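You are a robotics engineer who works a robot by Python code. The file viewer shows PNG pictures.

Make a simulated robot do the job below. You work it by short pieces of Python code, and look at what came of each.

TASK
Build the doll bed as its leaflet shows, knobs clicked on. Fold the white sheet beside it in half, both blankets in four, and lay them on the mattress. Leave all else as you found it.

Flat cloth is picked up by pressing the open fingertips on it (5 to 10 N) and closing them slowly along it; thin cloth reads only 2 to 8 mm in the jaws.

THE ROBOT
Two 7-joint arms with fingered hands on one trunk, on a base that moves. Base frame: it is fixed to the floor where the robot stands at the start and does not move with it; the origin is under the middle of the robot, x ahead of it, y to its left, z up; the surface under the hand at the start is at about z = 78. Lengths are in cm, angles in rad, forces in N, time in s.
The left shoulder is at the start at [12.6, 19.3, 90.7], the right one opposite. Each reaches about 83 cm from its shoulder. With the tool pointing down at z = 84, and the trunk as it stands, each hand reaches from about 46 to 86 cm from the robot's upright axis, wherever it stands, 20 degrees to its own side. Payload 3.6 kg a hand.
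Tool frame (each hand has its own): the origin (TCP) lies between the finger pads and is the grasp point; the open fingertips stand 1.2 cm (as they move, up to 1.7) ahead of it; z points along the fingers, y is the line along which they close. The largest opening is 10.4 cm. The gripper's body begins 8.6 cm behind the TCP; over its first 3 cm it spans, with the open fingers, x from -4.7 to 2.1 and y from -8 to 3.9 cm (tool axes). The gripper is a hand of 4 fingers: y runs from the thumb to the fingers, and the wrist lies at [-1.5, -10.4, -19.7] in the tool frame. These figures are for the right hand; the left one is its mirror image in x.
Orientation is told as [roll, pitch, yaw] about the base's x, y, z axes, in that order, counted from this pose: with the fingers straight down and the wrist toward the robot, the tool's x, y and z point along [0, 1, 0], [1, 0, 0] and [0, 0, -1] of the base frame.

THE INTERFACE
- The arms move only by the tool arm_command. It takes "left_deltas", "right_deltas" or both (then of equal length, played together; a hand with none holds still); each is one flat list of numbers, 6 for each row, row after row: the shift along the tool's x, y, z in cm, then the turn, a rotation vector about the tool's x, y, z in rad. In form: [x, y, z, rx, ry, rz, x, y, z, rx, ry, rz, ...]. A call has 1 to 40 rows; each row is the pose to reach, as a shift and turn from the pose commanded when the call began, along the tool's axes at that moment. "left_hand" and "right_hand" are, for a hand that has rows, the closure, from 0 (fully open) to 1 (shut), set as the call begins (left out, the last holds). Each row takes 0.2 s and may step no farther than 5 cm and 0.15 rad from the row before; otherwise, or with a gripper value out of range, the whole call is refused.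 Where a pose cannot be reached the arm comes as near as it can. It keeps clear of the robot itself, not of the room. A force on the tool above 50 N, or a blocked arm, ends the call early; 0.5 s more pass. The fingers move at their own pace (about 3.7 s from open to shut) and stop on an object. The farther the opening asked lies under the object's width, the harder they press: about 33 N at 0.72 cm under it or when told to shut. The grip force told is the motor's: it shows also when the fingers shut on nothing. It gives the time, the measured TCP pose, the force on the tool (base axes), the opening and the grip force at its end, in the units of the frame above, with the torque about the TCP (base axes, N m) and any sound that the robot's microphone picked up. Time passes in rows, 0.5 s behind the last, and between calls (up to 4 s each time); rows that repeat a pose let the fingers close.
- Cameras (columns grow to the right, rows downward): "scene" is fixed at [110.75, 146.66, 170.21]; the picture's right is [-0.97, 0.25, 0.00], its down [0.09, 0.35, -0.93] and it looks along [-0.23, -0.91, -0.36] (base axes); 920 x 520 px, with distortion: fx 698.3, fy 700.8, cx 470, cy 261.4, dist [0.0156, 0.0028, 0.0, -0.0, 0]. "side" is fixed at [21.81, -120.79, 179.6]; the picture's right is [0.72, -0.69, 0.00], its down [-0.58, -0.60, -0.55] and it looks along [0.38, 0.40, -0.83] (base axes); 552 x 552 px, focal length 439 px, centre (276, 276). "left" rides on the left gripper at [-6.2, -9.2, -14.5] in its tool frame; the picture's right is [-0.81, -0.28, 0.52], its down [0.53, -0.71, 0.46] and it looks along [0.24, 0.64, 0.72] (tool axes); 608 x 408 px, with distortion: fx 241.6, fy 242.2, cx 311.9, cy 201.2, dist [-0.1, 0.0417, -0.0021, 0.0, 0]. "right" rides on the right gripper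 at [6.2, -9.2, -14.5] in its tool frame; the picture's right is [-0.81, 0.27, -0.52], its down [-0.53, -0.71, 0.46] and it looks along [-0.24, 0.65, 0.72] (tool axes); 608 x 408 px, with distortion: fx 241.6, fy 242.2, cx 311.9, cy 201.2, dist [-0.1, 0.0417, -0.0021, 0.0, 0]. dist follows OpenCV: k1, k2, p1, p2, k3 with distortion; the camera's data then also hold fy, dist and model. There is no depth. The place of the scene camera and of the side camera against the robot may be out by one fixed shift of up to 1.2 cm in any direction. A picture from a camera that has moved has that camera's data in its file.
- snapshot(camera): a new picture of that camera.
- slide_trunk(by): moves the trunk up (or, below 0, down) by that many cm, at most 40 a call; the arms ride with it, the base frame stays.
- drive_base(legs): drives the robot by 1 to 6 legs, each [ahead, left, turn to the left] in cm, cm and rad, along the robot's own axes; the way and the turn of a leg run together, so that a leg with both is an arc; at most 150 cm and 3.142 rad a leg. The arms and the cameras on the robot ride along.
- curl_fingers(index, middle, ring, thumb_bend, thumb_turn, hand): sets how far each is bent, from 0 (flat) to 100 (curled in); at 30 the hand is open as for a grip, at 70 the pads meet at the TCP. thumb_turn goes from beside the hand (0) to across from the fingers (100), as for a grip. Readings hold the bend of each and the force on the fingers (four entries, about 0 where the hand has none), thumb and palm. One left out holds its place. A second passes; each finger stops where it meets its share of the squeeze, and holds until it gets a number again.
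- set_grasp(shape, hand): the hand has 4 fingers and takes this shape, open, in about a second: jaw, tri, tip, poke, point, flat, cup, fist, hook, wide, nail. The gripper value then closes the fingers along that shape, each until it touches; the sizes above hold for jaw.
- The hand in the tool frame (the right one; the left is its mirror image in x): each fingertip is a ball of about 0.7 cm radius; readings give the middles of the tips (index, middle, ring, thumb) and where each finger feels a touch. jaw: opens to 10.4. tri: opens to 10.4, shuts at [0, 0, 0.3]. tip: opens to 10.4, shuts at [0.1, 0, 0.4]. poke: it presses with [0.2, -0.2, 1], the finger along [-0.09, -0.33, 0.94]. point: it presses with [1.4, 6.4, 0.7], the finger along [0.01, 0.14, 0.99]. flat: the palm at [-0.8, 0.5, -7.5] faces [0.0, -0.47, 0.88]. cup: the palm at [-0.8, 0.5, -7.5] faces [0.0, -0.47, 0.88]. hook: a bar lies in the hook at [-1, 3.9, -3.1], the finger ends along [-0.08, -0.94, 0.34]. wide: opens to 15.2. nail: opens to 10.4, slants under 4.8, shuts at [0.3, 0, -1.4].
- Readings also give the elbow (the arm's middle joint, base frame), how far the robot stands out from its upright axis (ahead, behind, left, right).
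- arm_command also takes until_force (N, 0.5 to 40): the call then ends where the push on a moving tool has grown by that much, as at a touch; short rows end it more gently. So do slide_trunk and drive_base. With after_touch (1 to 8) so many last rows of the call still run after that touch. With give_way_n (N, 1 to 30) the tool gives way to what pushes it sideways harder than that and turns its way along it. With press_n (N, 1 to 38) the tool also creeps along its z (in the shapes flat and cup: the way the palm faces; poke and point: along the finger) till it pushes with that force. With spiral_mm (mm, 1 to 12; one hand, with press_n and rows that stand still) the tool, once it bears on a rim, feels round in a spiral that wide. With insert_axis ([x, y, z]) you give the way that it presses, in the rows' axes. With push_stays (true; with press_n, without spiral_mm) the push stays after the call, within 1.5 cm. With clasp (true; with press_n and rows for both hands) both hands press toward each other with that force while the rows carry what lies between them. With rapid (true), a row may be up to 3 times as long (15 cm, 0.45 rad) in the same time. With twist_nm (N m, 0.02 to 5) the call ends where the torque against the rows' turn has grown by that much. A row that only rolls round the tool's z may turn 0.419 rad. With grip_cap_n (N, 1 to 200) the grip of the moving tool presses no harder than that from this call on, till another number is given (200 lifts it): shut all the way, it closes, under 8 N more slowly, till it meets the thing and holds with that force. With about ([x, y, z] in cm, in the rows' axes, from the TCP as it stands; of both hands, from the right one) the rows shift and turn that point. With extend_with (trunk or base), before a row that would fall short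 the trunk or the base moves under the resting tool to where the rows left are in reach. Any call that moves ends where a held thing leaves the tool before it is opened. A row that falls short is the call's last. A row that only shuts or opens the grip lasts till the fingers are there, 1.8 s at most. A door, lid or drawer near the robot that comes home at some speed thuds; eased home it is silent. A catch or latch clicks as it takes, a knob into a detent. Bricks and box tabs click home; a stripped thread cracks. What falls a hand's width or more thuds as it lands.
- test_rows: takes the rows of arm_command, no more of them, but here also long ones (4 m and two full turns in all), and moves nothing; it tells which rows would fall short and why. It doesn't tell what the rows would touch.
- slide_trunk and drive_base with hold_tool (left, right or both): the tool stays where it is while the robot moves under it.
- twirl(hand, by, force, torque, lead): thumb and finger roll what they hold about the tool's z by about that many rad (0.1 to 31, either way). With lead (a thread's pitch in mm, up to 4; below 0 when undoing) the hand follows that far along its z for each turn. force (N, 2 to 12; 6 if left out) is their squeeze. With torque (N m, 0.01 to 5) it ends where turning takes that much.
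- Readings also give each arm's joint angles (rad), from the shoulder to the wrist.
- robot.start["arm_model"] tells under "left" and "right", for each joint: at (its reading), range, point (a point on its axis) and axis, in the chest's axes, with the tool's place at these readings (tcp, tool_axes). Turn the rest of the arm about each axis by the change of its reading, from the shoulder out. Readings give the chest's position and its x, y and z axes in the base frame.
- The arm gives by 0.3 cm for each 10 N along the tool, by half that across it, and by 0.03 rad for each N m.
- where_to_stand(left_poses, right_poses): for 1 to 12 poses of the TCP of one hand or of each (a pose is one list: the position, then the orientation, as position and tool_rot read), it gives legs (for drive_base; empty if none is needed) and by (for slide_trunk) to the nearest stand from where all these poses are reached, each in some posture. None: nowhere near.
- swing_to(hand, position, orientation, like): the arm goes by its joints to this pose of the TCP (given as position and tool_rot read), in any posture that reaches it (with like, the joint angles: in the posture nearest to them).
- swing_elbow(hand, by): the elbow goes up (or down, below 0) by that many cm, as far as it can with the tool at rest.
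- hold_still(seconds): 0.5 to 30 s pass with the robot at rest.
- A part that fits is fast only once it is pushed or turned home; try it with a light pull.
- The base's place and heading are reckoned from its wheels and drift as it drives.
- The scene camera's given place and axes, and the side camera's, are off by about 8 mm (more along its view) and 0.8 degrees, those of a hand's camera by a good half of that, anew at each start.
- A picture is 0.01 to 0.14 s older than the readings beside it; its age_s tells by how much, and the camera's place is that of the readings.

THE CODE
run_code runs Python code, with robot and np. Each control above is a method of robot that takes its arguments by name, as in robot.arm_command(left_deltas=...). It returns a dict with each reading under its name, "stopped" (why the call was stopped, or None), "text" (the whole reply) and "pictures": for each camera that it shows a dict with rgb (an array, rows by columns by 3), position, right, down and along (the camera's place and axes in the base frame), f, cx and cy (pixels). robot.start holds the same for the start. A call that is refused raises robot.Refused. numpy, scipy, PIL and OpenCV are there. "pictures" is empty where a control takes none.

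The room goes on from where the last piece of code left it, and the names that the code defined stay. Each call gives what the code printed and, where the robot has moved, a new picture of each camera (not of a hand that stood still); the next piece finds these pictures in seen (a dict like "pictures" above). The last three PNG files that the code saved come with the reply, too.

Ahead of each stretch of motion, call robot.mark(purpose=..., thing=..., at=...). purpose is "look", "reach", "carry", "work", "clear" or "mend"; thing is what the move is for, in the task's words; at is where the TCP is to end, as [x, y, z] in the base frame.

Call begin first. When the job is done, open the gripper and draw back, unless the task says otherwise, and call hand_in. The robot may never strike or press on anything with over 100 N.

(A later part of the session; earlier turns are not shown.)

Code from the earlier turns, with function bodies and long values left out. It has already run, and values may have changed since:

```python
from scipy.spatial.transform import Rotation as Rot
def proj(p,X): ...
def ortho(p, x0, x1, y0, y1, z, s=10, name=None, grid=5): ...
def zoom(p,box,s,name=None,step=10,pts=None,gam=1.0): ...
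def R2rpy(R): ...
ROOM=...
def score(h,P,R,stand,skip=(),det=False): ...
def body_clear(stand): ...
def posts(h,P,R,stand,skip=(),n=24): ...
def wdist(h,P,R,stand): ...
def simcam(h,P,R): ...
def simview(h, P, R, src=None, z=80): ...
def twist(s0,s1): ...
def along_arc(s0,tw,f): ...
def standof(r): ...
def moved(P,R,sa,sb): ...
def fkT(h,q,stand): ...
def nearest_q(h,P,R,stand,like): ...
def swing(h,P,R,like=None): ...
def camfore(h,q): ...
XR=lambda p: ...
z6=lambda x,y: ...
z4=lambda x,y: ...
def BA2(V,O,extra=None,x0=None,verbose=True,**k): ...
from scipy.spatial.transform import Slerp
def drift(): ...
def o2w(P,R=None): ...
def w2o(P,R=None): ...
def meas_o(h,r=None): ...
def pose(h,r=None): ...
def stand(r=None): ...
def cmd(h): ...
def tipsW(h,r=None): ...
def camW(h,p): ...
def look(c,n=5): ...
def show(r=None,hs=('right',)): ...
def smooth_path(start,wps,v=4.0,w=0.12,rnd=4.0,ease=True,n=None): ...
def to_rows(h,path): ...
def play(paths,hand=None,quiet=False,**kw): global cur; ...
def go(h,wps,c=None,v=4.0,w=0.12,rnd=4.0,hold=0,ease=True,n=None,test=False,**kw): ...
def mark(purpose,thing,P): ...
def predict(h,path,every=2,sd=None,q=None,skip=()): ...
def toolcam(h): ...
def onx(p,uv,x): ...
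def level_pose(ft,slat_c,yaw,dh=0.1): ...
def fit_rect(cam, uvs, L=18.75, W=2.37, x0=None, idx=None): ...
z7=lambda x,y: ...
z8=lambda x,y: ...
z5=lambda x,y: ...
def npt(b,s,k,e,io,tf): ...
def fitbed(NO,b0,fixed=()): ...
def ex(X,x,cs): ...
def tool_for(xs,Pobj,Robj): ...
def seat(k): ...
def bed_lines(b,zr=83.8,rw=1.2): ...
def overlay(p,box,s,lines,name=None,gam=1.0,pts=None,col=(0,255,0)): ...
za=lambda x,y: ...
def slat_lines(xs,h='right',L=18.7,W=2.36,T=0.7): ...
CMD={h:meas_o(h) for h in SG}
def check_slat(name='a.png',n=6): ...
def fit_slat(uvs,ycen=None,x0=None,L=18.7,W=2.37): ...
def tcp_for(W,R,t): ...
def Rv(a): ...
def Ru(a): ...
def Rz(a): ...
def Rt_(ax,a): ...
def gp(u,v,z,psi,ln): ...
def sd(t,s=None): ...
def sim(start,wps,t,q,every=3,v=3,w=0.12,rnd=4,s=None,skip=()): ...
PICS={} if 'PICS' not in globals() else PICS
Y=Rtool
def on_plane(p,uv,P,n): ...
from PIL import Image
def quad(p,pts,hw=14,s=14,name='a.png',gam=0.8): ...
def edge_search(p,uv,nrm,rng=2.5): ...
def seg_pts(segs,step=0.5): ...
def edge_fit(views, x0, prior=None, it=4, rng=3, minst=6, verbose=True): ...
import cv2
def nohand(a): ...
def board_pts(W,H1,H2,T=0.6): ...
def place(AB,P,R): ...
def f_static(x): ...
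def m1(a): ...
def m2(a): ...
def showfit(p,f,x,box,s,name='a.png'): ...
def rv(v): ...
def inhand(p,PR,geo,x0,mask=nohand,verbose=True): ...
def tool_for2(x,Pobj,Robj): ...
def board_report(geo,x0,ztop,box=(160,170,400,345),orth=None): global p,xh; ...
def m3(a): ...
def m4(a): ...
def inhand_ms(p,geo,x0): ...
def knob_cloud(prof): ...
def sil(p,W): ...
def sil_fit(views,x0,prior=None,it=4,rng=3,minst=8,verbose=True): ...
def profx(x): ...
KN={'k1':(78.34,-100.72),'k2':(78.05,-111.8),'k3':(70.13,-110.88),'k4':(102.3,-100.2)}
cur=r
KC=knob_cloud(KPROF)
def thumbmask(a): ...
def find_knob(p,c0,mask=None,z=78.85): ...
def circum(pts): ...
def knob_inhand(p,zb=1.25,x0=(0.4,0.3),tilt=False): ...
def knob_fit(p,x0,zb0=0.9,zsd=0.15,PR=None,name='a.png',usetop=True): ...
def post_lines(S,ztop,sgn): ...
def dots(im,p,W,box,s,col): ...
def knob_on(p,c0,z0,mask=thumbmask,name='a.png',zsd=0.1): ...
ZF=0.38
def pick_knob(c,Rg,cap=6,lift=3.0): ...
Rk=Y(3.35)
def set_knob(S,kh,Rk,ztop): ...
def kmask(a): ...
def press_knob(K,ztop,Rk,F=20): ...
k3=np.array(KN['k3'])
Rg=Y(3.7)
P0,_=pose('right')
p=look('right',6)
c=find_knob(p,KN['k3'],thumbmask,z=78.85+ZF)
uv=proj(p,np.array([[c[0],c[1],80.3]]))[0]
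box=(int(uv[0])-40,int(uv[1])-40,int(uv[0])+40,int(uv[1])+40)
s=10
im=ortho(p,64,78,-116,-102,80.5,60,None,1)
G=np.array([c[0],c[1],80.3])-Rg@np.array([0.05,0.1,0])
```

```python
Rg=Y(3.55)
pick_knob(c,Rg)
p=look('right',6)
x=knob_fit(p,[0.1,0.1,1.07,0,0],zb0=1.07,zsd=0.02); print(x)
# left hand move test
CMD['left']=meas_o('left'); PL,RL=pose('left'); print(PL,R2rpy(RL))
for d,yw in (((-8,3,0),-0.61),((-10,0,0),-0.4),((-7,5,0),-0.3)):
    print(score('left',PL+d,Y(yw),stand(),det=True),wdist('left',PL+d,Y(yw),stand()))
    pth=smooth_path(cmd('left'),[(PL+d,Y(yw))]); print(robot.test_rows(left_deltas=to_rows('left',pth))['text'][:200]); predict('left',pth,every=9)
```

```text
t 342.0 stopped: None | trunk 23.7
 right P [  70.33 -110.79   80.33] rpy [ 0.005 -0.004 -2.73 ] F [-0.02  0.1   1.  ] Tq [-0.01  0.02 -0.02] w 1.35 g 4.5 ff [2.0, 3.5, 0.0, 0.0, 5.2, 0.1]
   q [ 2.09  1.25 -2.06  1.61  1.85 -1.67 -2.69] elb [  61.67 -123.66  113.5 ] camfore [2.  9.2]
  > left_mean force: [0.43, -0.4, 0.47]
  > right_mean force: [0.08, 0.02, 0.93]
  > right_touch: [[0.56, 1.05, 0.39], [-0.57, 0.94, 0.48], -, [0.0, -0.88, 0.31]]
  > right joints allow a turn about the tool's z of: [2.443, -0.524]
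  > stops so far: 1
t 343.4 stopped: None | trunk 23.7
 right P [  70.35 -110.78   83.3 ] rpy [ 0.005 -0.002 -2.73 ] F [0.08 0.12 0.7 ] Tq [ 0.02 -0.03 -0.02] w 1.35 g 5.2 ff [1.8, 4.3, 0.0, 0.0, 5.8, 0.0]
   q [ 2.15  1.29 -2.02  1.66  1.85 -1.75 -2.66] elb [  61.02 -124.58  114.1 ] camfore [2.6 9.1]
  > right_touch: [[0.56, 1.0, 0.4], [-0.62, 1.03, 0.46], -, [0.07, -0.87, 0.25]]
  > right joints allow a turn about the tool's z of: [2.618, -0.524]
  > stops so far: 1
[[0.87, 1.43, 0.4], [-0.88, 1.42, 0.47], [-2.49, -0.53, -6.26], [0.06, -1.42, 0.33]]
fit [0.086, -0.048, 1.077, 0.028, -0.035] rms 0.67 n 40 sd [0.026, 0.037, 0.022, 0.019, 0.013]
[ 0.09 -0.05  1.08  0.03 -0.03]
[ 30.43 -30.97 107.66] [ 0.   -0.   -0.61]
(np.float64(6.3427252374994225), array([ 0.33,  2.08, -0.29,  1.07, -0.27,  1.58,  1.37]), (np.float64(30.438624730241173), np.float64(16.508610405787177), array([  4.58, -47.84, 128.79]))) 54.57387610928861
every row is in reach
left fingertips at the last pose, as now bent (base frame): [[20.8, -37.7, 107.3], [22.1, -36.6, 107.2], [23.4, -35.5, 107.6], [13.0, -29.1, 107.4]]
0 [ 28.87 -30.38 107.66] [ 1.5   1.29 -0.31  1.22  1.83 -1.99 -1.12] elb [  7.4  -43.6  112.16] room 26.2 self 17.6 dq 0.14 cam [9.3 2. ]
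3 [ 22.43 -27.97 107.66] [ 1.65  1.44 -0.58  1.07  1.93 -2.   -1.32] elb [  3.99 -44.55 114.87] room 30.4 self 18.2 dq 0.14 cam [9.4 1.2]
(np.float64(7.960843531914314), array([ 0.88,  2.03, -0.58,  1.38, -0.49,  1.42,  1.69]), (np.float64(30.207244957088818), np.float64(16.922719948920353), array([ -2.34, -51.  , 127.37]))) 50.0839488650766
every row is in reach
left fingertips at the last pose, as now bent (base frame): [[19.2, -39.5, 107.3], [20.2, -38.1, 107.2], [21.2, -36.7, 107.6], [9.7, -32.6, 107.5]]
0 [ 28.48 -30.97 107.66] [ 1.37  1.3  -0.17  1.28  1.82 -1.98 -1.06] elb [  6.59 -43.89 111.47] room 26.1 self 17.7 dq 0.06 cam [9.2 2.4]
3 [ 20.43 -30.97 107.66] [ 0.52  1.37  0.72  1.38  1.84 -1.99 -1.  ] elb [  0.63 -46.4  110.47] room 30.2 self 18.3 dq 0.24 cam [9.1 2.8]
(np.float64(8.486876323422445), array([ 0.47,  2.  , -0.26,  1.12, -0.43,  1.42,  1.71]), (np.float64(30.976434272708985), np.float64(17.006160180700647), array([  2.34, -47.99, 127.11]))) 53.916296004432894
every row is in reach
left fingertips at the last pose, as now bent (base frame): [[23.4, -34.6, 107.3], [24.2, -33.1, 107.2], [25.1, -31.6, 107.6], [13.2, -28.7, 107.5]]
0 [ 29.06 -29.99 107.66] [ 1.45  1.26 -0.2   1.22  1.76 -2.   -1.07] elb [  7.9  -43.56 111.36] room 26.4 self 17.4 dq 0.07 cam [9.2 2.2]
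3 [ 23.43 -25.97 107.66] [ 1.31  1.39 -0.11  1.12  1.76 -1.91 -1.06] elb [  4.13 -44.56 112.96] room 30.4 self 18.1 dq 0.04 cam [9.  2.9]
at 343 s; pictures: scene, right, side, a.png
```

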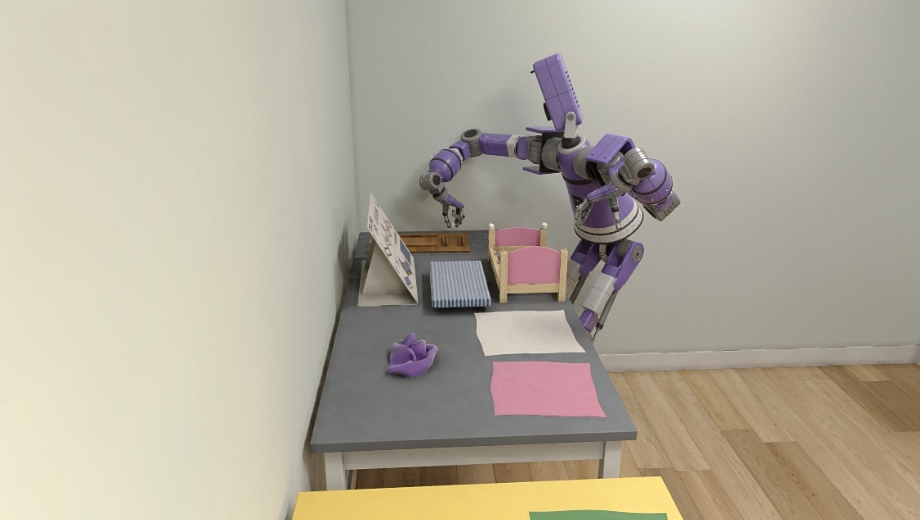

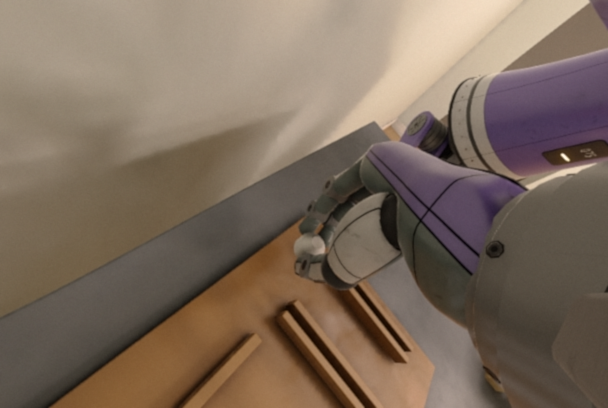

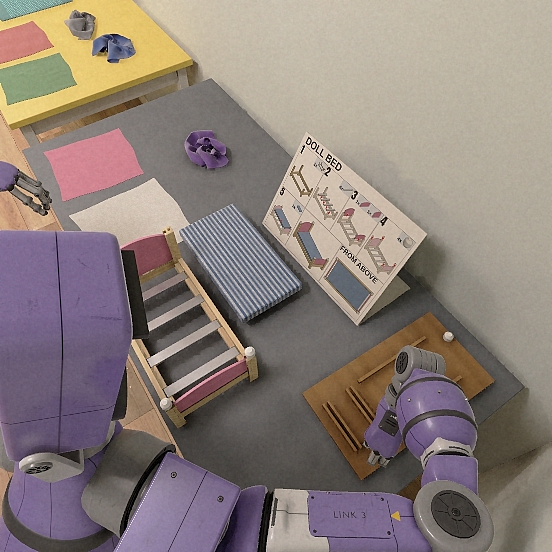

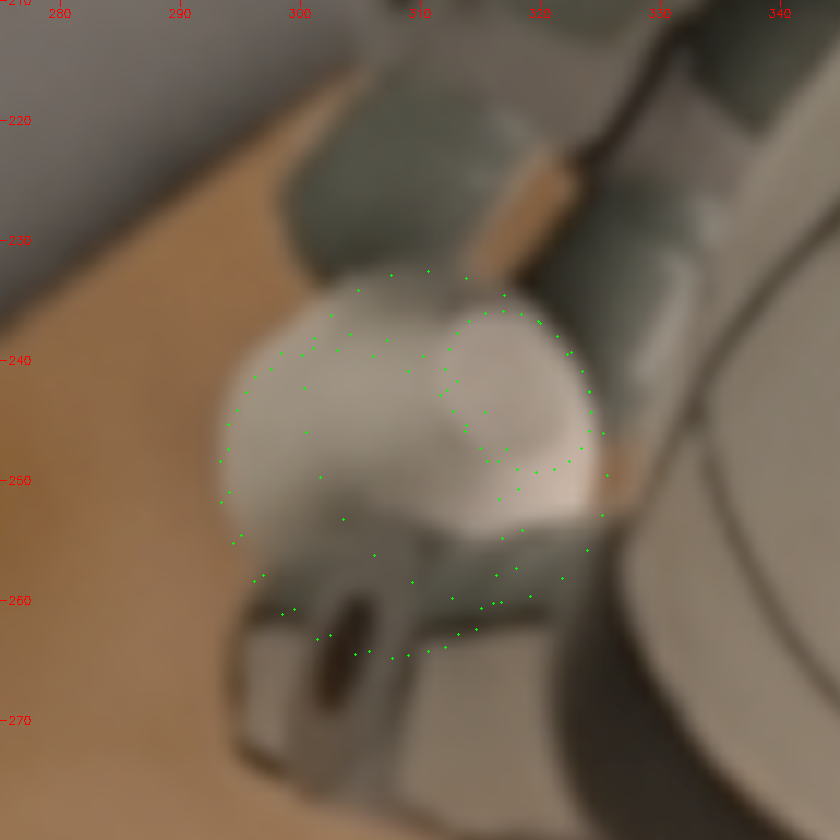

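```python
CMD['right']=meas_o('right'); Rk=Y(1.8)
FL=np.array([37.77,-43.32]); zt=94.95
mark('carry','knob',(FL[0],FL[1],zt+1.6))
pr_=smooth_path(cmd('right'),[((70,-106.5,87),Y(3.55)),((62,-88,100),Y(3.25)),((50,-62,102.5),Y(2.4)),((38.6,-44.6,102),Y(1.83)),((FL[0],FL[1],zt+4.25),Rk)],v=3.0,w=0.1,rnd=4)
pl_=smooth_path(cmd('left'),[(PL+(-7,5,0),Y(-0.3))],n=14)
print(len(pr_))
t=robot.test_rows(right_deltas=to_rows('right',pr_),left_deltas=to_rows('left',pl_+[pl_[-1]]*(len(pr_)-len(pl_))))['text']; print(t[:300])
q=predict('right',pr_,every=4,skip=('pFL','hbd'))
```

```text
35
every row is in reach
left fingertips at the last pose, as now bent (base frame): [[23.4, -34.6, 107.3], [24.2, -33.1, 107.2], [25.1, -31.6, 107.6], [13.2, -28.7, 107.5]]
right fingertips at the last pose, as now bent (base frame): [[28.7, -49.5, 98.9], [30.4, -49.5, 98.9], [32.2, -51.4, 105.6], [29
0 [  70.34 -110.61   83.45] [ 2.13  1.25 -2.05  1.63  1.88 -1.74 -2.66] elb [  61.18 -124.44  114.51] room 2.1 self 17.1 dq 0.04 cam [2.5 9.1]
4 [  69.86 -106.47   86.96] [ 2.14  1.2  -1.94  1.68  1.94 -1.81 -2.53] elb [  62.1  -123.04  114.97] room 3.5 self 16.6 dq 0.05 cam [3.8 8.6]
8 [ 66.29 -97.92  93.03] [ 2.26  1.07 -1.91  1.77  2.17 -1.77 -2.17] elb [  63.85 -119.55  117.49] room 7.0 self 15.4 dq 0.09 cam [6.1 7.2]
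12 [ 62.45 -89.05  99.23] [ 2.37  0.88 -1.86  1.77  2.38 -1.67 -1.85] elb [  65.26 -114.18  120.86] room 12.3 self 13.4 dq 0.07 cam [7.3 6. ]
16 [ 57.78 -78.86 100.88] [ 2.35  0.69 -1.79  1.75  2.44 -1.39 -1.45] elb [  65.96 -108.18  121.93] room 16.4 self 11.1 dq 0.11 cam [6.9 6.4]
20 [ 52.99 -68.47 101.88] [ 2.41  0.45 -1.82  1.69  2.43 -1.06 -1.05] elb [  64.86 -101.2   124.34] room 19.4 self 8.5 dq 0.10 cam [4.4 8.4]
24 [ 47.63 -58.38 102.4 ] [ 2.49  0.16 -1.89  1.58  2.37 -0.78 -0.61] elb [ 61.05 -93.29 127.21] room 21.4 self 5.7 dq 0.12 cam [0.8 9.4]
28 [ 41.35 -48.79 102.12] [ 2.6  -0.2  -2.    1.35  2.35 -0.6  -0.15] elb [ 52.96 -85.06 129.53] room 19.6 self 0.7 dq 0.11 cam [-2.3  9.2]
32 [ 38.01 -43.69 100.  ] [ 2.51 -0.4  -1.96  1.14  2.12 -0.64  0.17] elb [ 49.2  -80.75 126.22] room 19.3 self -2.1 dq 0.18 cam [-3.5  8.8]
34 [ 37.77 -43.32  99.2 ] [ 2.45 -0.4  -1.92  1.13  2.   -0.68  0.22] elb [ 49.58 -80.36 124.78] room 18.9 self -1.6 dq 0.01 cam [-3.7  8.7]
at 343 s; pictures: scene, side
```

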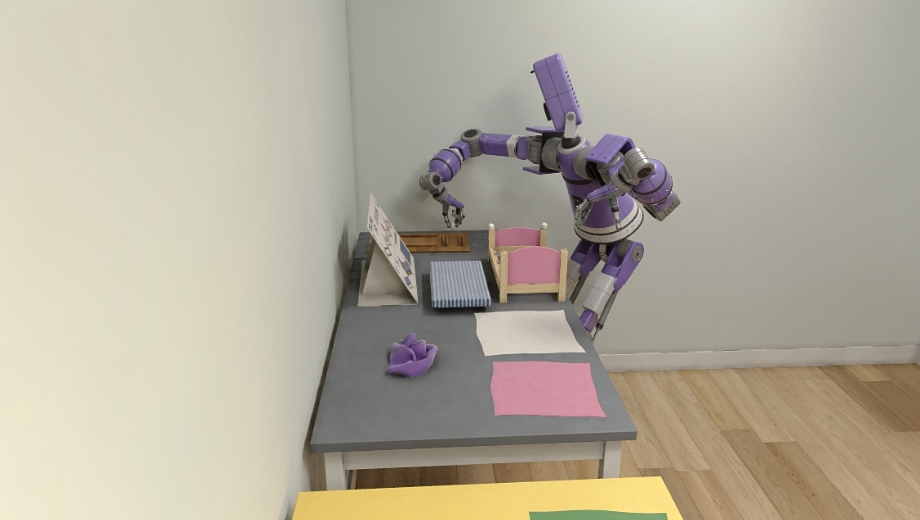

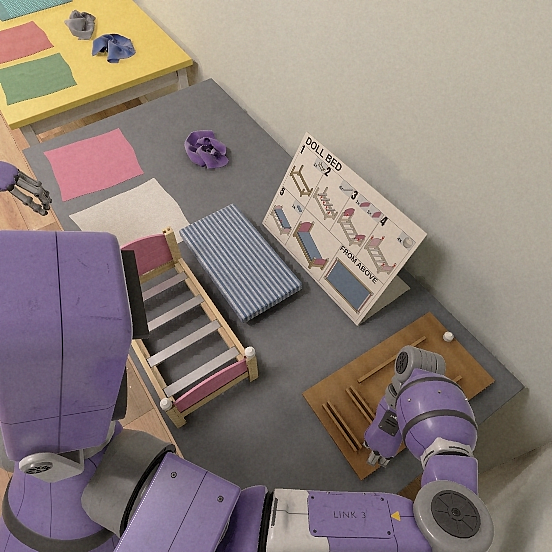

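```python
r=play({'right':pr_,'left':pl_})
p=look('right',6); PICS['FL_hover']=p
x=knob_fit(p,[0.1,0.0,1.07,0,0],zb0=1.07,zsd=0.02); print(x)
ortho(p,FL[0]-3,FL[0]+3,FL[1]-3,FL[1]+3,zt,130,'b.png',0.5)
```

```text
t 350.7 stopped: None | trunk 23.8
 right P [ 37.77 -43.28  99.27] rpy [-0.    -0.005  1.799] F [-0.05  0.3   0.8 ] Tq [-0.09 -0.03  0.  ] w 1.44 g 5.9 ff [1.8, 4.9, 0.0, 0.1, 6.3, 0.0]
   q [ 2.35 -0.34 -1.72  1.19  1.68 -0.82  0.34] elb [ 52.37 -79.9  121.6 ] camfore [-3.9  8.6]
 left P [ 23.42 -25.97 107.63] rpy [-0.002 -0.003 -0.305] F [ 0.43 -0.13  0.6 ] Tq [0.03 0.1  0.  ] w 10.38 g 0.2 ff [0.0, 0.0, 0.0, 0.0, 0.1, 0.1]
   q [ 1.27  1.54 -0.26  1.18  1.98 -1.77 -1.09] elb [  1.87 -44.9  115.6 ] camfore [8.7 3.8]
  > right_touch: [[0.6, 1.03, 0.36], [-0.58, 1.05, 0.41], -, [0.01, -0.89, 0.28]]
  > left joints allow a turn about the tool's z of: [0.175, -4.363]
  > right joints allow a turn about the tool's z of: [0.0, -0.349]
  > stops so far: 1
fit [-0.041, 0.099, 1.08, 0.007, -0.052] rms 0.58 n 39 sd [0.022, 0.034, 0.024, 0.016, 0.012]
[-0.04  0.1   1.08  0.01 -0.05]
at 351 s; pictures: scene, right, left, side, a.png, b.png
```

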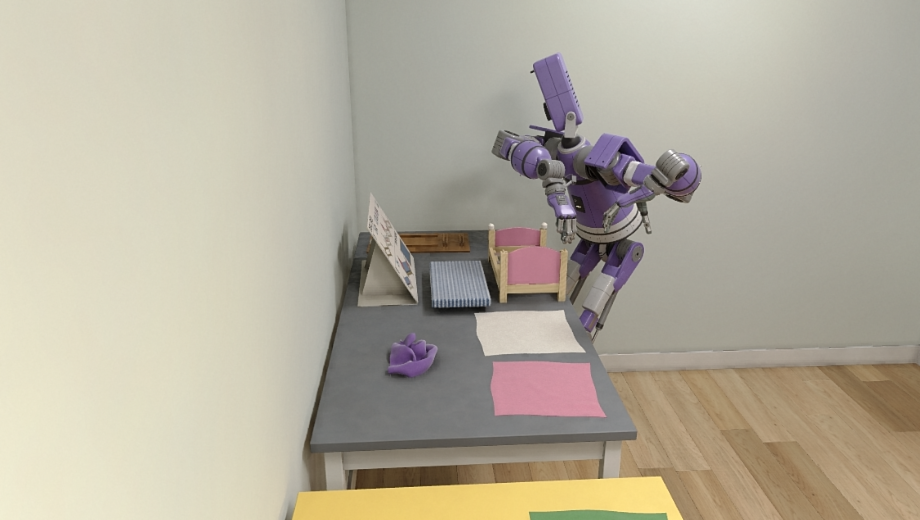

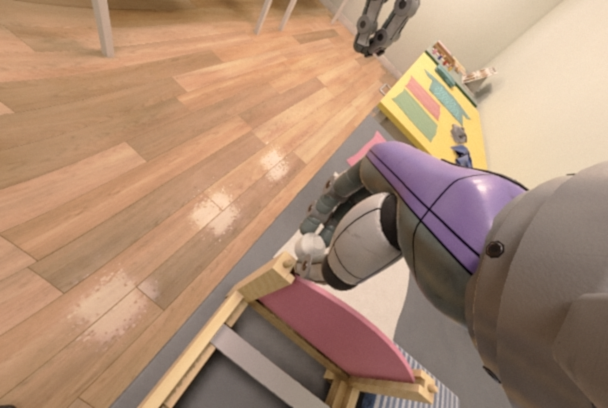

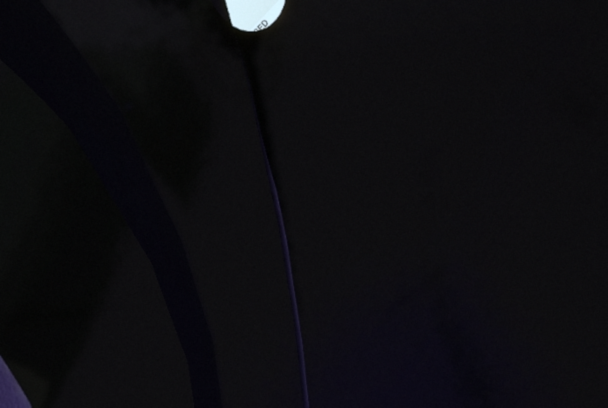

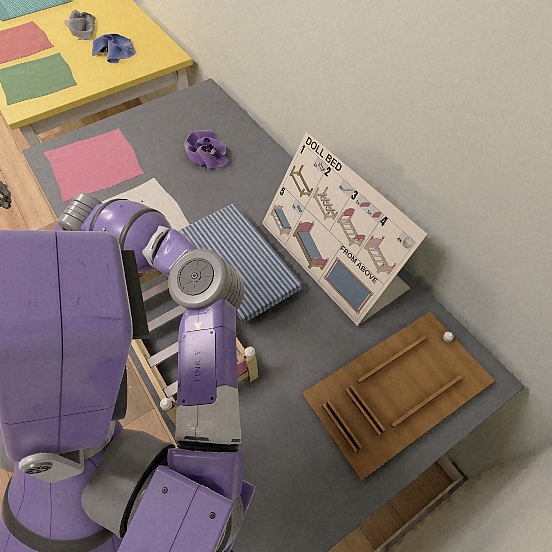

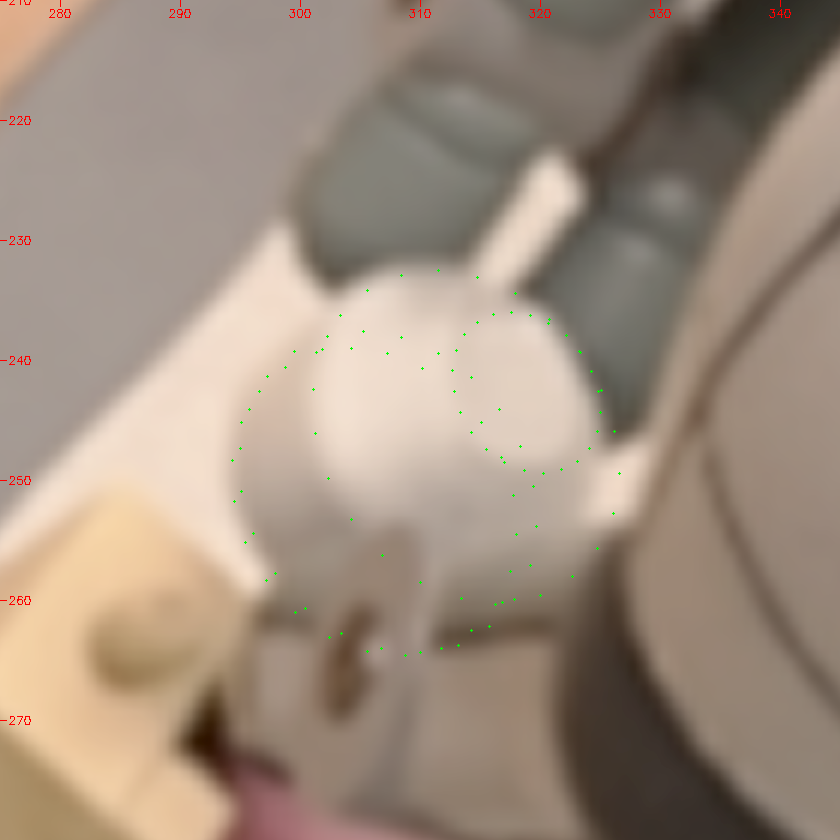

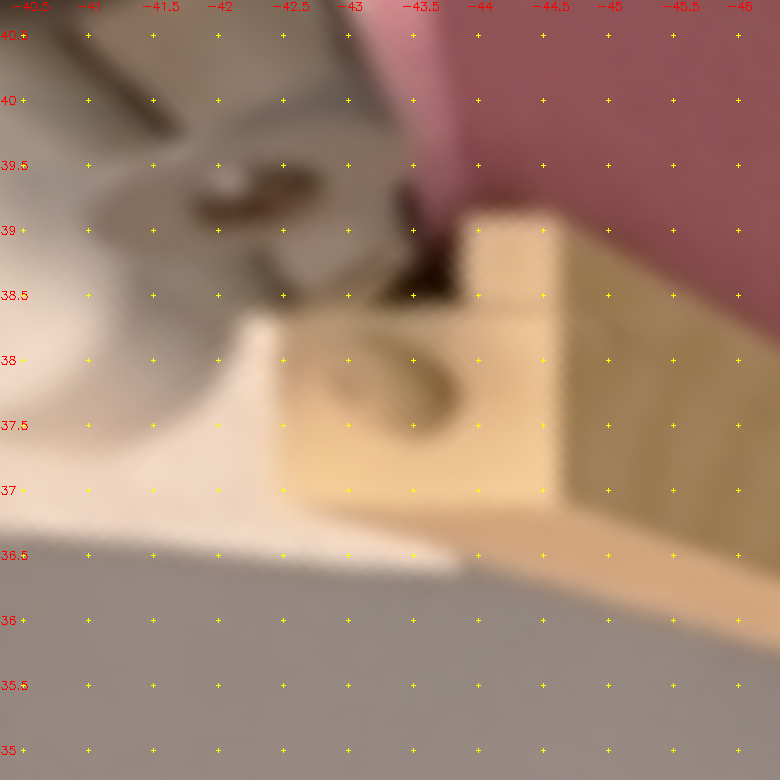

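```python
BL=np.array([57.66,-43.40])
ortho(p,BL[0]-3,BL[0]+3,BL[1]-3,BL[1]+3,zt,130,'a.png',0.5)
ortho(p,33,62,-62,-38,84.05,36,'b.png',1)
print(list(PICS.keys()))
```

```text
['n4a', 'n4b', 'n4c', 'hb1', 'sc_hb', 'hb2', 'hb3', 'hb4', 'hb5', 'hb6', 'fb1', 'fb2', 'fb3', 'fb4', 'fb5', 'fb6', 'k1a', 'kn_on_tray', 'br1', 'br2', 'br3', 'br4', 'side_br', 'br5', 'br6', 'br7', 'k2a', 'fr1', 'k3_hover', 'FL_hover']
at 351 s; pictures: a.png, b.png
```

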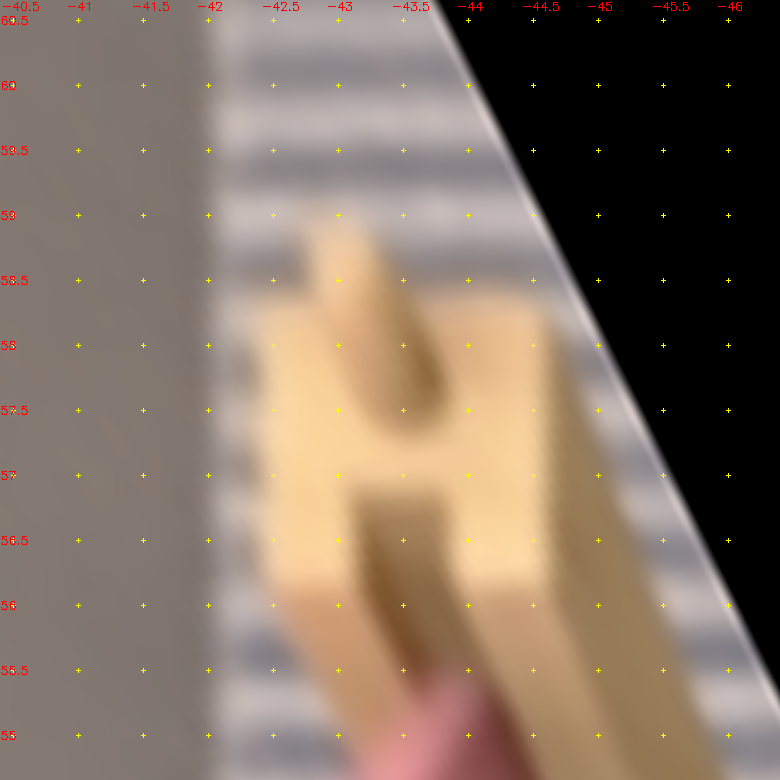

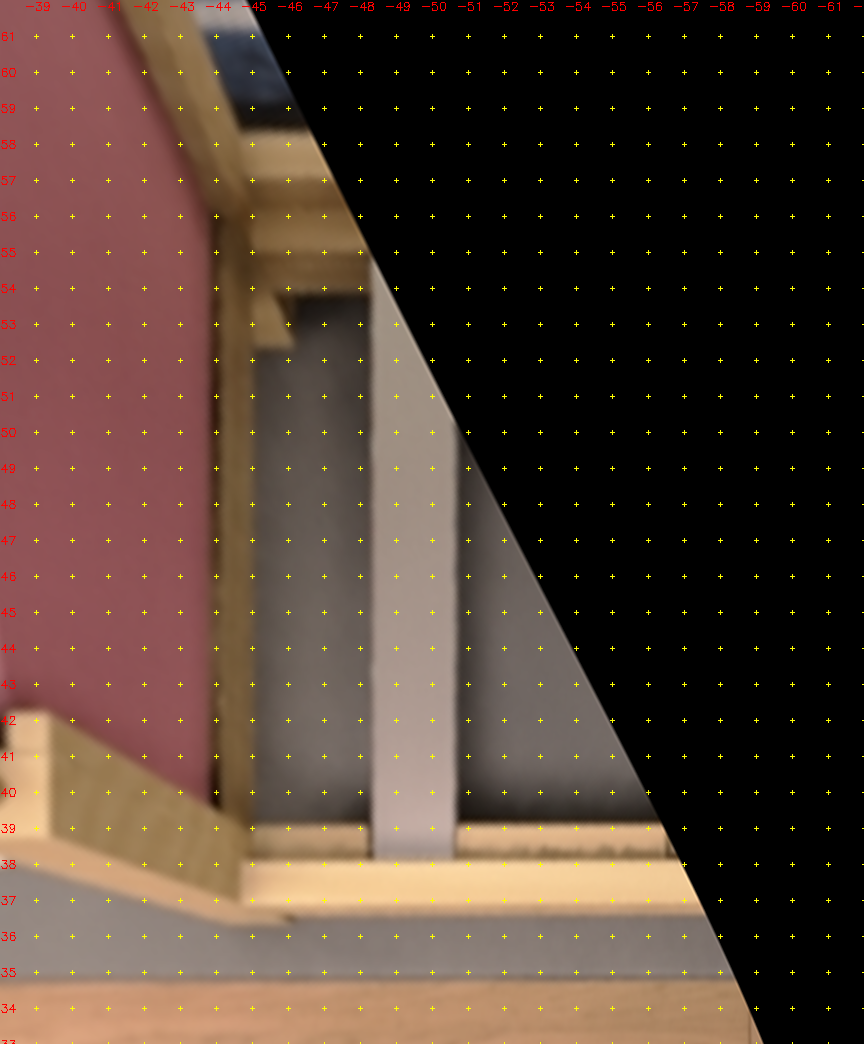

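```python
kh=np.array([0.02,0.03,1.45]); S_=np.array([37.66,-43.54]); Rk=Y(1.8)
CMD['right']=meas_o('right')
H=np.array([S_[0],S_[1],zt+0.83])-Rk@kh
t=robot.test_rows(right_deltas=to_rows('right',[(H+[0,0,1],Rk),(H,Rk),(H-[0,0,1.2],Rk)]))['text']; print(t[:100])
if t.startswith('every'):
    set_knob(S_,kh,Rk,zt)
    p=look('right',6); PICS['FL_set']=p
    zoom(p,(270,205,350,285),10,'a.png',gam=0.8)
    ortho(p,FL[0]-3,FL[0]+3,FL[1]-3,FL[1]+3,zt,130,'b.png',0.5)
```

```text
every row is in reach
right fingertips at the last pose, as now bent (base frame): [[28.7, -49.8, 95
err [-0.03  0.01 -0.  ]
t 354.7 stopped: stopped in row 10 (right hand): the force on the tool changed by as much as was asked; the commanded pose now lies on the row's line, as far along as the tool got | trunk 23.8
 right P [ 37.72 -43.64  96.59] rpy [0.002 0.002 1.799] F [0.2  0.03 2.1 ] Tq [-0.07 -0.    0.  ] w 1.50 g 6.3 ff [2.0, 5.5, 0.0, 0.0, 6.9, 0.1]
   q [ 2.15 -0.33 -1.59  1.21  1.43 -0.94  0.37] elb [ 53.47 -79.81 116.6 ] camfore [-3.6  8.8]
  > right_touch: [[0.62, 1.03, 0.37], [-0.57, 0.95, 0.32], -, [0.06, -0.95, 0.29]]
  > right joints allow a turn about the tool's z of: [0.175, -0.524]
  > stops so far: 1
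  > stopped in row 10 (right hand): the force on the tool changed by as much as was asked; the commanded pose now lies on the row's line, as far along as the tool got
bottom [ 37.69 -43.62  95.14] gap 0.1899857999256085
at 355 s; pictures: scene, right, side, a.png, b.png
```

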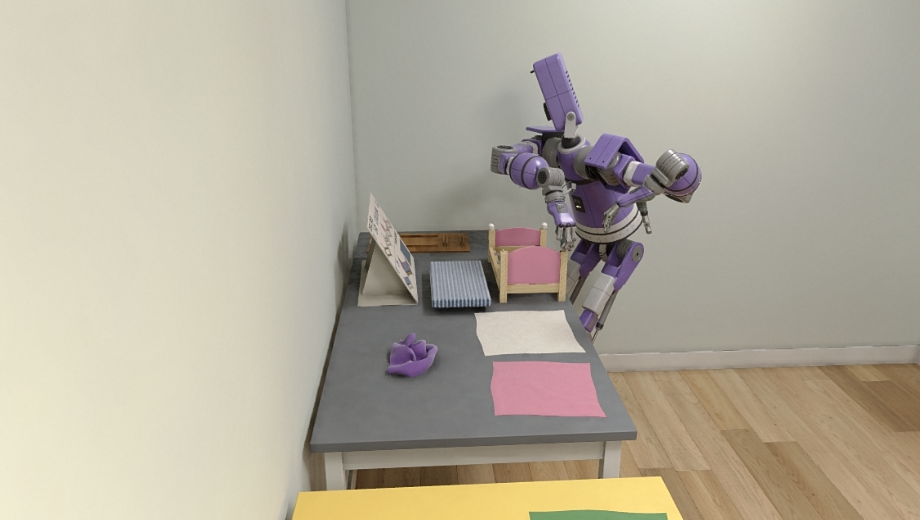

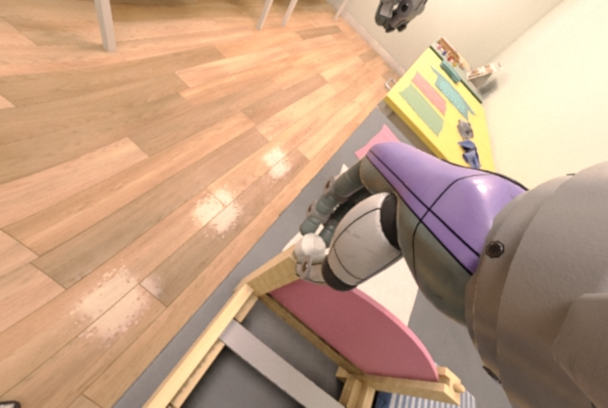

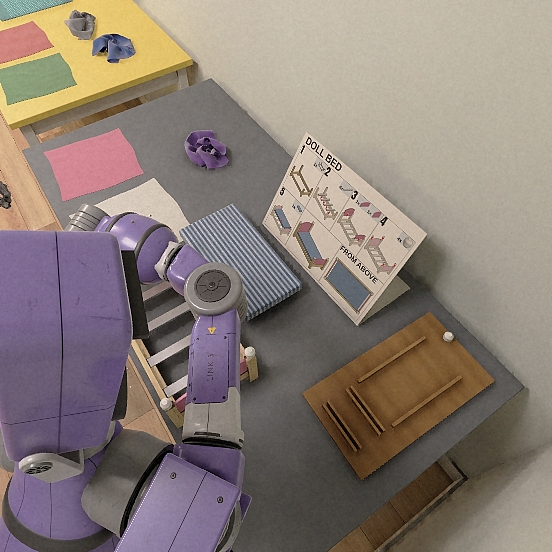

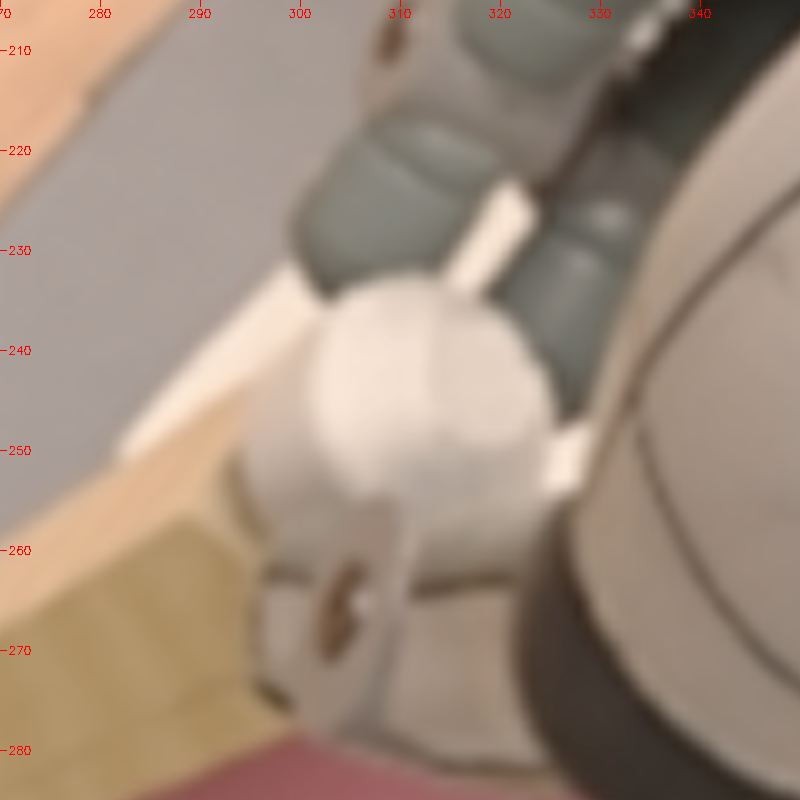

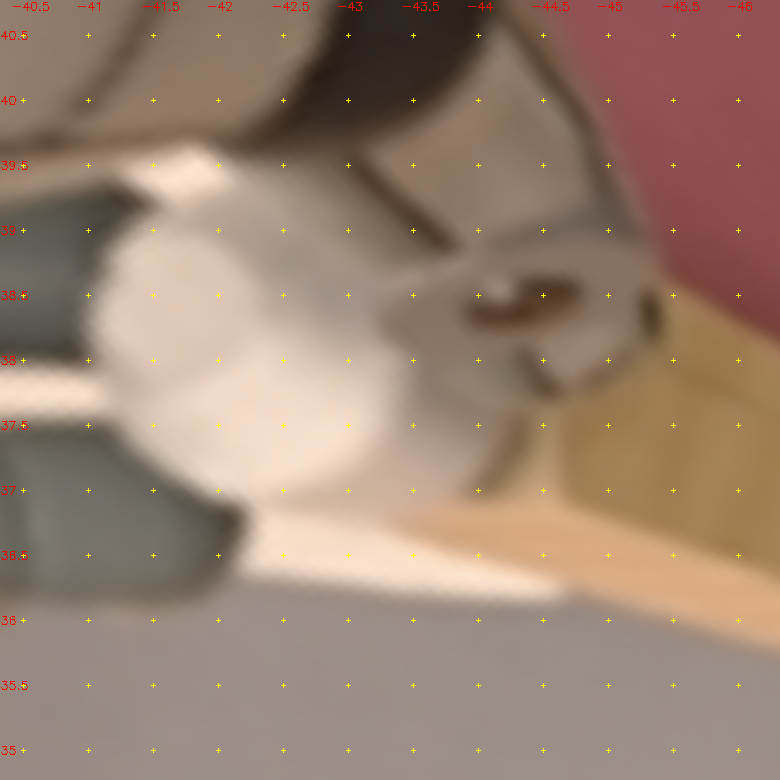

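```python
mark('work','knob',(S_[0],S_[1],zt+3.2))
r=press_knob(S_,zt,Rk)
p=look('right',6); PICS['FL_press']=p
zoom(p,(260,215,340,295),10,'a.png',gam=0.8)
```

```text
[[0.91, 0.38, 0.34], [-0.98, 0.23, 0.38], [-2.51, -0.63, -6.18], [-0.06, -0.59, 0.23]]
t 362.9 stopped: stopped in row 12 (right hand): the force on the tool changed by as much as was asked; the commanded pose now lies on the row's line, as far along as the tool got | trunk 23.8
 right P [ 37.57 -43.4   98.27] rpy [0.002 0.002 1.799] F [0.34 0.36 4.7 ] Tq [-0.03  0.    0.  ] w 0.00 g 5.0 ff [0.1, 0.1, 0.0, 0.1, 0.0, 0.0]
   q [ 2.17 -0.34 -1.55  1.19  1.44 -0.98  0.35] elb [ 53.13 -79.57 117.2 ] camfore [-3.3  8.9]
  > right joints allow a turn about the tool's z of: [0.175, -0.349]
  > heard: snap
  > stops so far: 1
  > stopped in row 12 (right hand): the force on the tool changed by as much as was asked; the commanded pose now lies on the row's line, as far along as the tool got
at 363 s; pictures: scene, right, side, a.png
```

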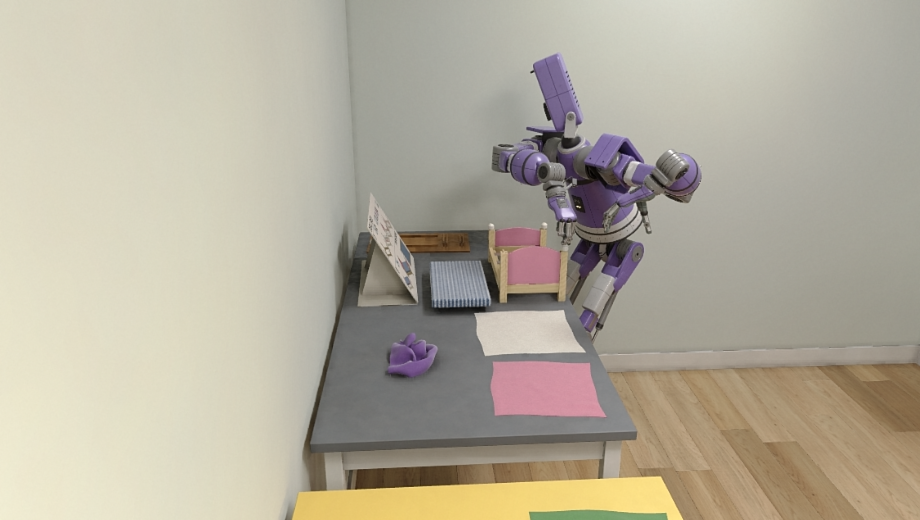

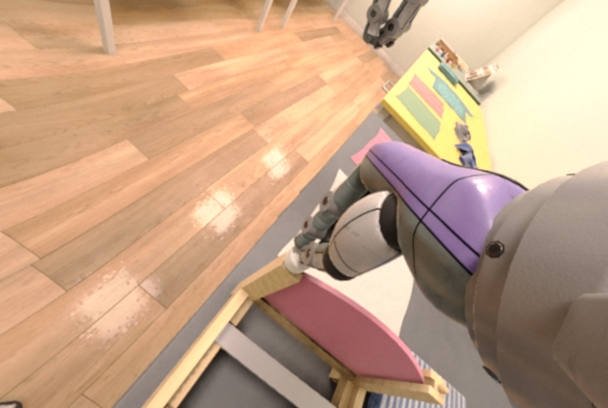

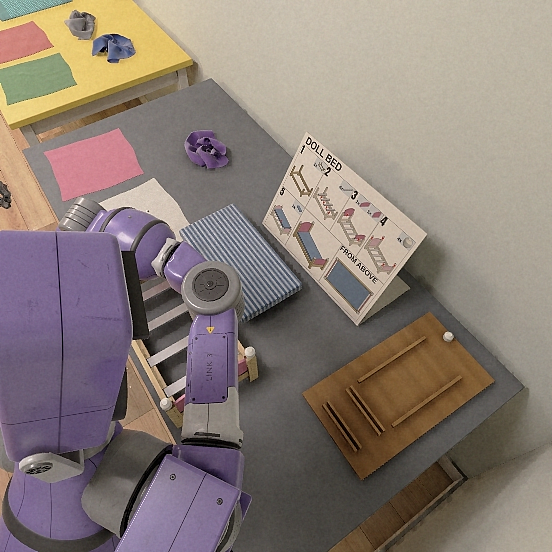

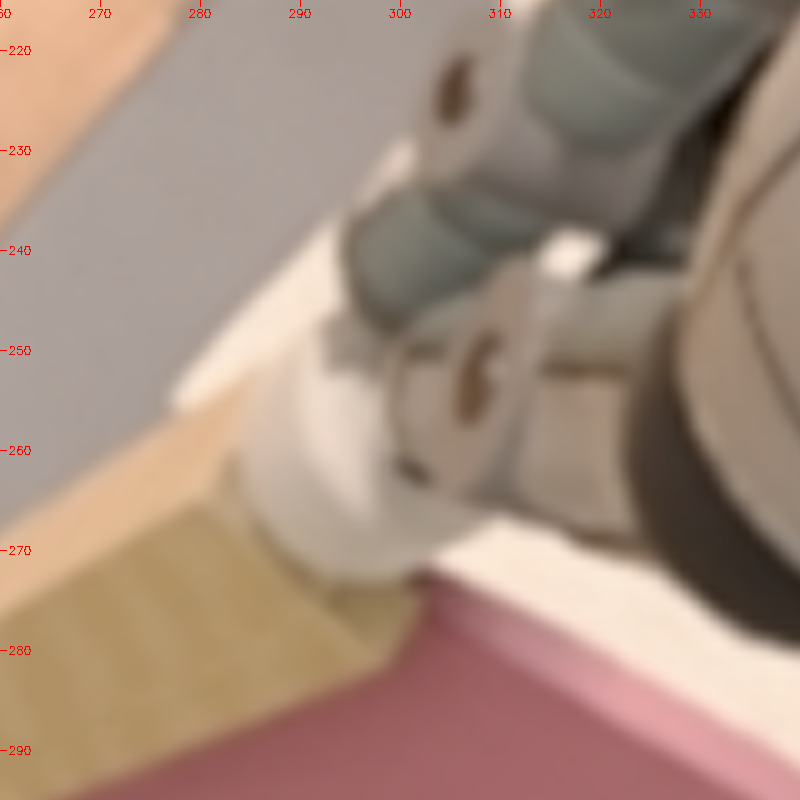

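```python
ROOM['pFL']=([36.6,-44.7,77],[39.7,-42.1,97.5])
ps=look('side',5)
c4=sil_fit([(ps,lambda x:KC+[x[0],x[1],78.85+ZF],None)],KN['k4'],rng=4,it=5); print(c4)
k4=np.array(c4)
q0=np.array(cur['right_joint angles']); P0,_=pose('right')
for yw in (0.0,0.15,0.3):
    print(yw,wdist('right',(k4[0],k4[1],80.3),Y(yw),stand()))
Rg=Y(0.1)
q=sim(pose('right'),[(P0+[0.3,-0.3,4],Rk),((55,-66,103),Y(1.35)),((78,-96,97),Y(0.5)),((k4[0]-3,k4[1],87.5),Rg),((k4[0],k4[1],83.8),Rg),((k4[0],k4[1],80.3),Rg)],23.8,q0,every=3,s=stand()[:3])
q=sim(((k4[0],k4[1],80.3),Rg),[((k4[0],k4[1],84),Rg),((80,-96,96),Y(0.5)),((65,-68,102),Y(1.0)),((58.2,-44.6,102),Y(1.25)),((57.6,-43.5,99.2),Y(1.25)),((57.6,-43.5,96.2),Y(1.25))],23.8,q,every=3,s=stand()[:3],skip=('pBL','hbd'))
```

```text
fit [102.569, -99.927] rms 0.51 n 24 sd [0.038, 0.027]
[102.57 -99.93]
0.0 58.783140741487536
0.15 58.999804556787026
0.3 59.47998206977802
0 [ 37.59 -43.42  98.46] [ 2.14 -0.35 -1.56  1.13  1.47 -0.97  0.3 ] elb [ 52.11 -80.11 117.45] room 9.3 self 0.6 dq 0.06 cam [-3.1  9. ]
3 [ 37.85 -43.7  101.15] [ 2.19 -0.34 -1.52  1.14  1.52 -1.    0.29] elb [ 52.28 -80.41 118.98] room 12.1 self 0.8 dq 0.02 cam [-2.9  9. ]
6 [ 41.03 -47.81 102.4 ] [ 2.22 -0.16 -1.52  1.39  1.45 -1.04  0.47] elb [ 56.57 -83.95 120.04] room 14.7 self 1.9 dq 0.11 cam [-3.9  8.6]
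9 [ 46.28 -54.65 102.63] [ 2.22  0.1  -1.51  1.71  1.36 -1.1   0.68] elb [ 61.78 -90.39 120.24] room 19.2 self 4.2 dq 0.10 cam [-5.1  8. ]
12 [ 51.6  -61.57 102.85] [ 2.19  0.36 -1.47  1.94  1.31 -1.18  0.79] elb [ 65.14 -97.59 119.49] room 21.8 self 7.0 dq 0.08 cam [-5.6  7.6]
15 [ 56.89 -68.46 102.51] [ 2.2   0.61 -1.48  2.11  1.29 -1.21  0.86] elb [  66.48 -105.46  119.25] room 18.8 self 10.1 dq 0.08 cam [-6.   7.4]
18 [ 62.13 -75.3  101.14] [ 2.22  0.86 -1.54  2.22  1.25 -1.21  0.92] elb [  65.85 -113.19  118.7 ] room 13.3 self 12.1 dq 0.08 cam [-6.3  7. ]
21 [ 67.38 -82.14  99.77] [ 2.24  1.09 -1.62  2.26  1.21 -1.19  0.92] elb [  63.54 -120.09  118.  ] room 6.4 self 15.3 dq 0.07 cam [-6.4  7. ]
24 [ 72.62 -88.98  98.4 ] [ 2.31  1.29 -1.74  2.23  1.18 -1.15  0.9 ] elb [  60.42 -125.33  117.34] room 1.2 self 17.3 dq 0.06 cam [-6.4  7. ]
27 [ 77.98 -95.59  96.94] [ 2.42  1.42 -1.91  2.12  1.16 -1.11  0.86] elb [  57.81 -128.42  116.71] room -1.9 self 18.0 dq 0.05 cam [-6.3  7.1]
30 [ 85.68 -97.4   93.62] [ 2.28  1.32 -1.89  1.83  1.12 -1.    0.87] elb [  59.93 -126.06  116.4 ] room 0.4 self 17.5 dq 0.11 cam [-6.6  6.8]
33 [ 93.56 -98.83  90.15] [ 2.14  1.16 -1.86  1.46  1.15 -0.88  0.85] elb [  62.82 -121.8   115.47] room 4.7 self 16.2 dq 0.14 cam [-6.6  6.8]
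36 [100.51 -99.92  86.33] [ 2.02  0.94 -1.87  0.98  1.31 -0.75  0.72] elb [  65.46 -115.45  113.42] room 7.8 self 14.0 dq 0.16 cam [-6.   7.3]
39 [102.57 -99.93  81.99] [ 1.89  0.79 -1.85  0.68  1.49 -0.65  0.52] elb [  66.11 -111.19  110.38] room 7.2 self 12.5 dq 0.06 cam [-5.2  7.9]
42 [102.57 -99.93  80.3 ] [ 1.85  0.76 -1.84  0.62  1.52 -0.62  0.49] elb [  66.05 -110.35  109.27] room 7.2 self 12.2 dq 0.01 cam [-5.1  8. ]
0 [102.57 -99.93  80.51] [ 1.85  0.76 -1.84  0.63  1.51 -0.62  0.5 ] elb [  66.06 -110.46  109.41] room 7.2 self 12.3 dq 0.01 cam [-5.1  8. ]
3 [102.35 -99.89  83.45] [ 1.93  0.82 -1.86  0.75  1.45 -0.67  0.57] elb [  66.09 -112.13  111.37] room 7.1 self 12.8 dq 0.06 cam [-5.4  7.8]
6 [ 97.   -98.96  86.96] [ 2.08  1.05 -1.9   1.23  1.24 -0.76  0.77] elb [  64.34 -118.68  114.44] room 7.8 self 15.1 dq 0.17 cam [-6.3  7.1]
9 [ 89.45 -97.64  90.98] [ 2.24  1.24 -1.94  1.65  1.14 -0.88  0.84] elb [  61.47 -123.96  116.25] room 2.5 self 16.9 dq 0.13 cam [-6.5  6.8]
12 [ 81.89 -96.33  95.  ] [ 2.47  1.36 -2.06  1.97  1.15 -1.    0.84] elb [  58.78 -127.32  117.37] room -0.8 self 17.8 dq 0.10 cam [-6.4  7. ]
15 [ 76.99 -90.37  97.21] [ 2.53  1.26 -2.06  2.1   1.18 -1.04  0.92] elb [  60.4  -124.99  119.34] room 1.5 self 17.1 dq 0.06 cam [-6.8  6.6]
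18 [ 72.97 -82.87  98.81] [ 2.55  1.04 -2.04  2.11  1.22 -1.02  1.02] elb [  62.99 -119.5   122.39] room 7.0 self 15.3 dq 0.08 cam [-7.3  6. ]
21 [ 68.95 -75.37 100.42] [ 2.56  0.8  -2.01  2.06  1.29 -0.97  1.07] elb [  64.34 -112.77  125.36] room 13.7 self 12.9 dq 0.08 cam [-7.6  5.7]
24 [ 65.02 -67.82 101.93] [ 2.57  0.56 -1.99  1.93  1.38 -0.91  1.04] elb [  64.02 -105.53  127.77] room 19.1 self 10.3 dq 0.08 cam [-7.5  5.8]
27 [ 62.54 -59.54 102.  ] [ 2.51  0.31 -1.94  1.68  1.46 -0.88  0.95] elb [ 62.73 -97.62 127.52] room 22.7 self 7.3 dq 0.09 cam [-7.1  6.2]
30 [ 60.12 -51.22 102.  ] [ 2.4   0.06 -1.85  1.34  1.54 -0.9   0.76] elb [ 60.2  -90.1  124.92] room 22.9 self 4.3 dq 0.13 cam [-6.1  7.3]
33 [ 58.03 -44.32 101.07] [ 2.29 -0.19 -1.78  0.94  1.61 -0.93  0.51] elb [ 55.83 -83.65 121.52] room 18.9 self 1.9 dq 0.10 cam [-4.6  8.3]
36 [ 57.6  -43.5   97.02] [ 2.23 -0.22 -1.83  0.91  1.58 -0.86  0.54] elb [ 55.32 -82.71 119.42] room 15.1 self 1.6 dq 0.02 cam [-4.9  8.1]
38 [ 57.6 -43.5  96.2] [ 2.21 -0.22 -1.84  0.91  1.57 -0.85  0.54] elb [ 55.36 -82.67 119.01] room 14.5 self 1.6 dq 0.00 cam [-4.9  8.1]
at 363 s; pictures: none, as the robot has not moved
```

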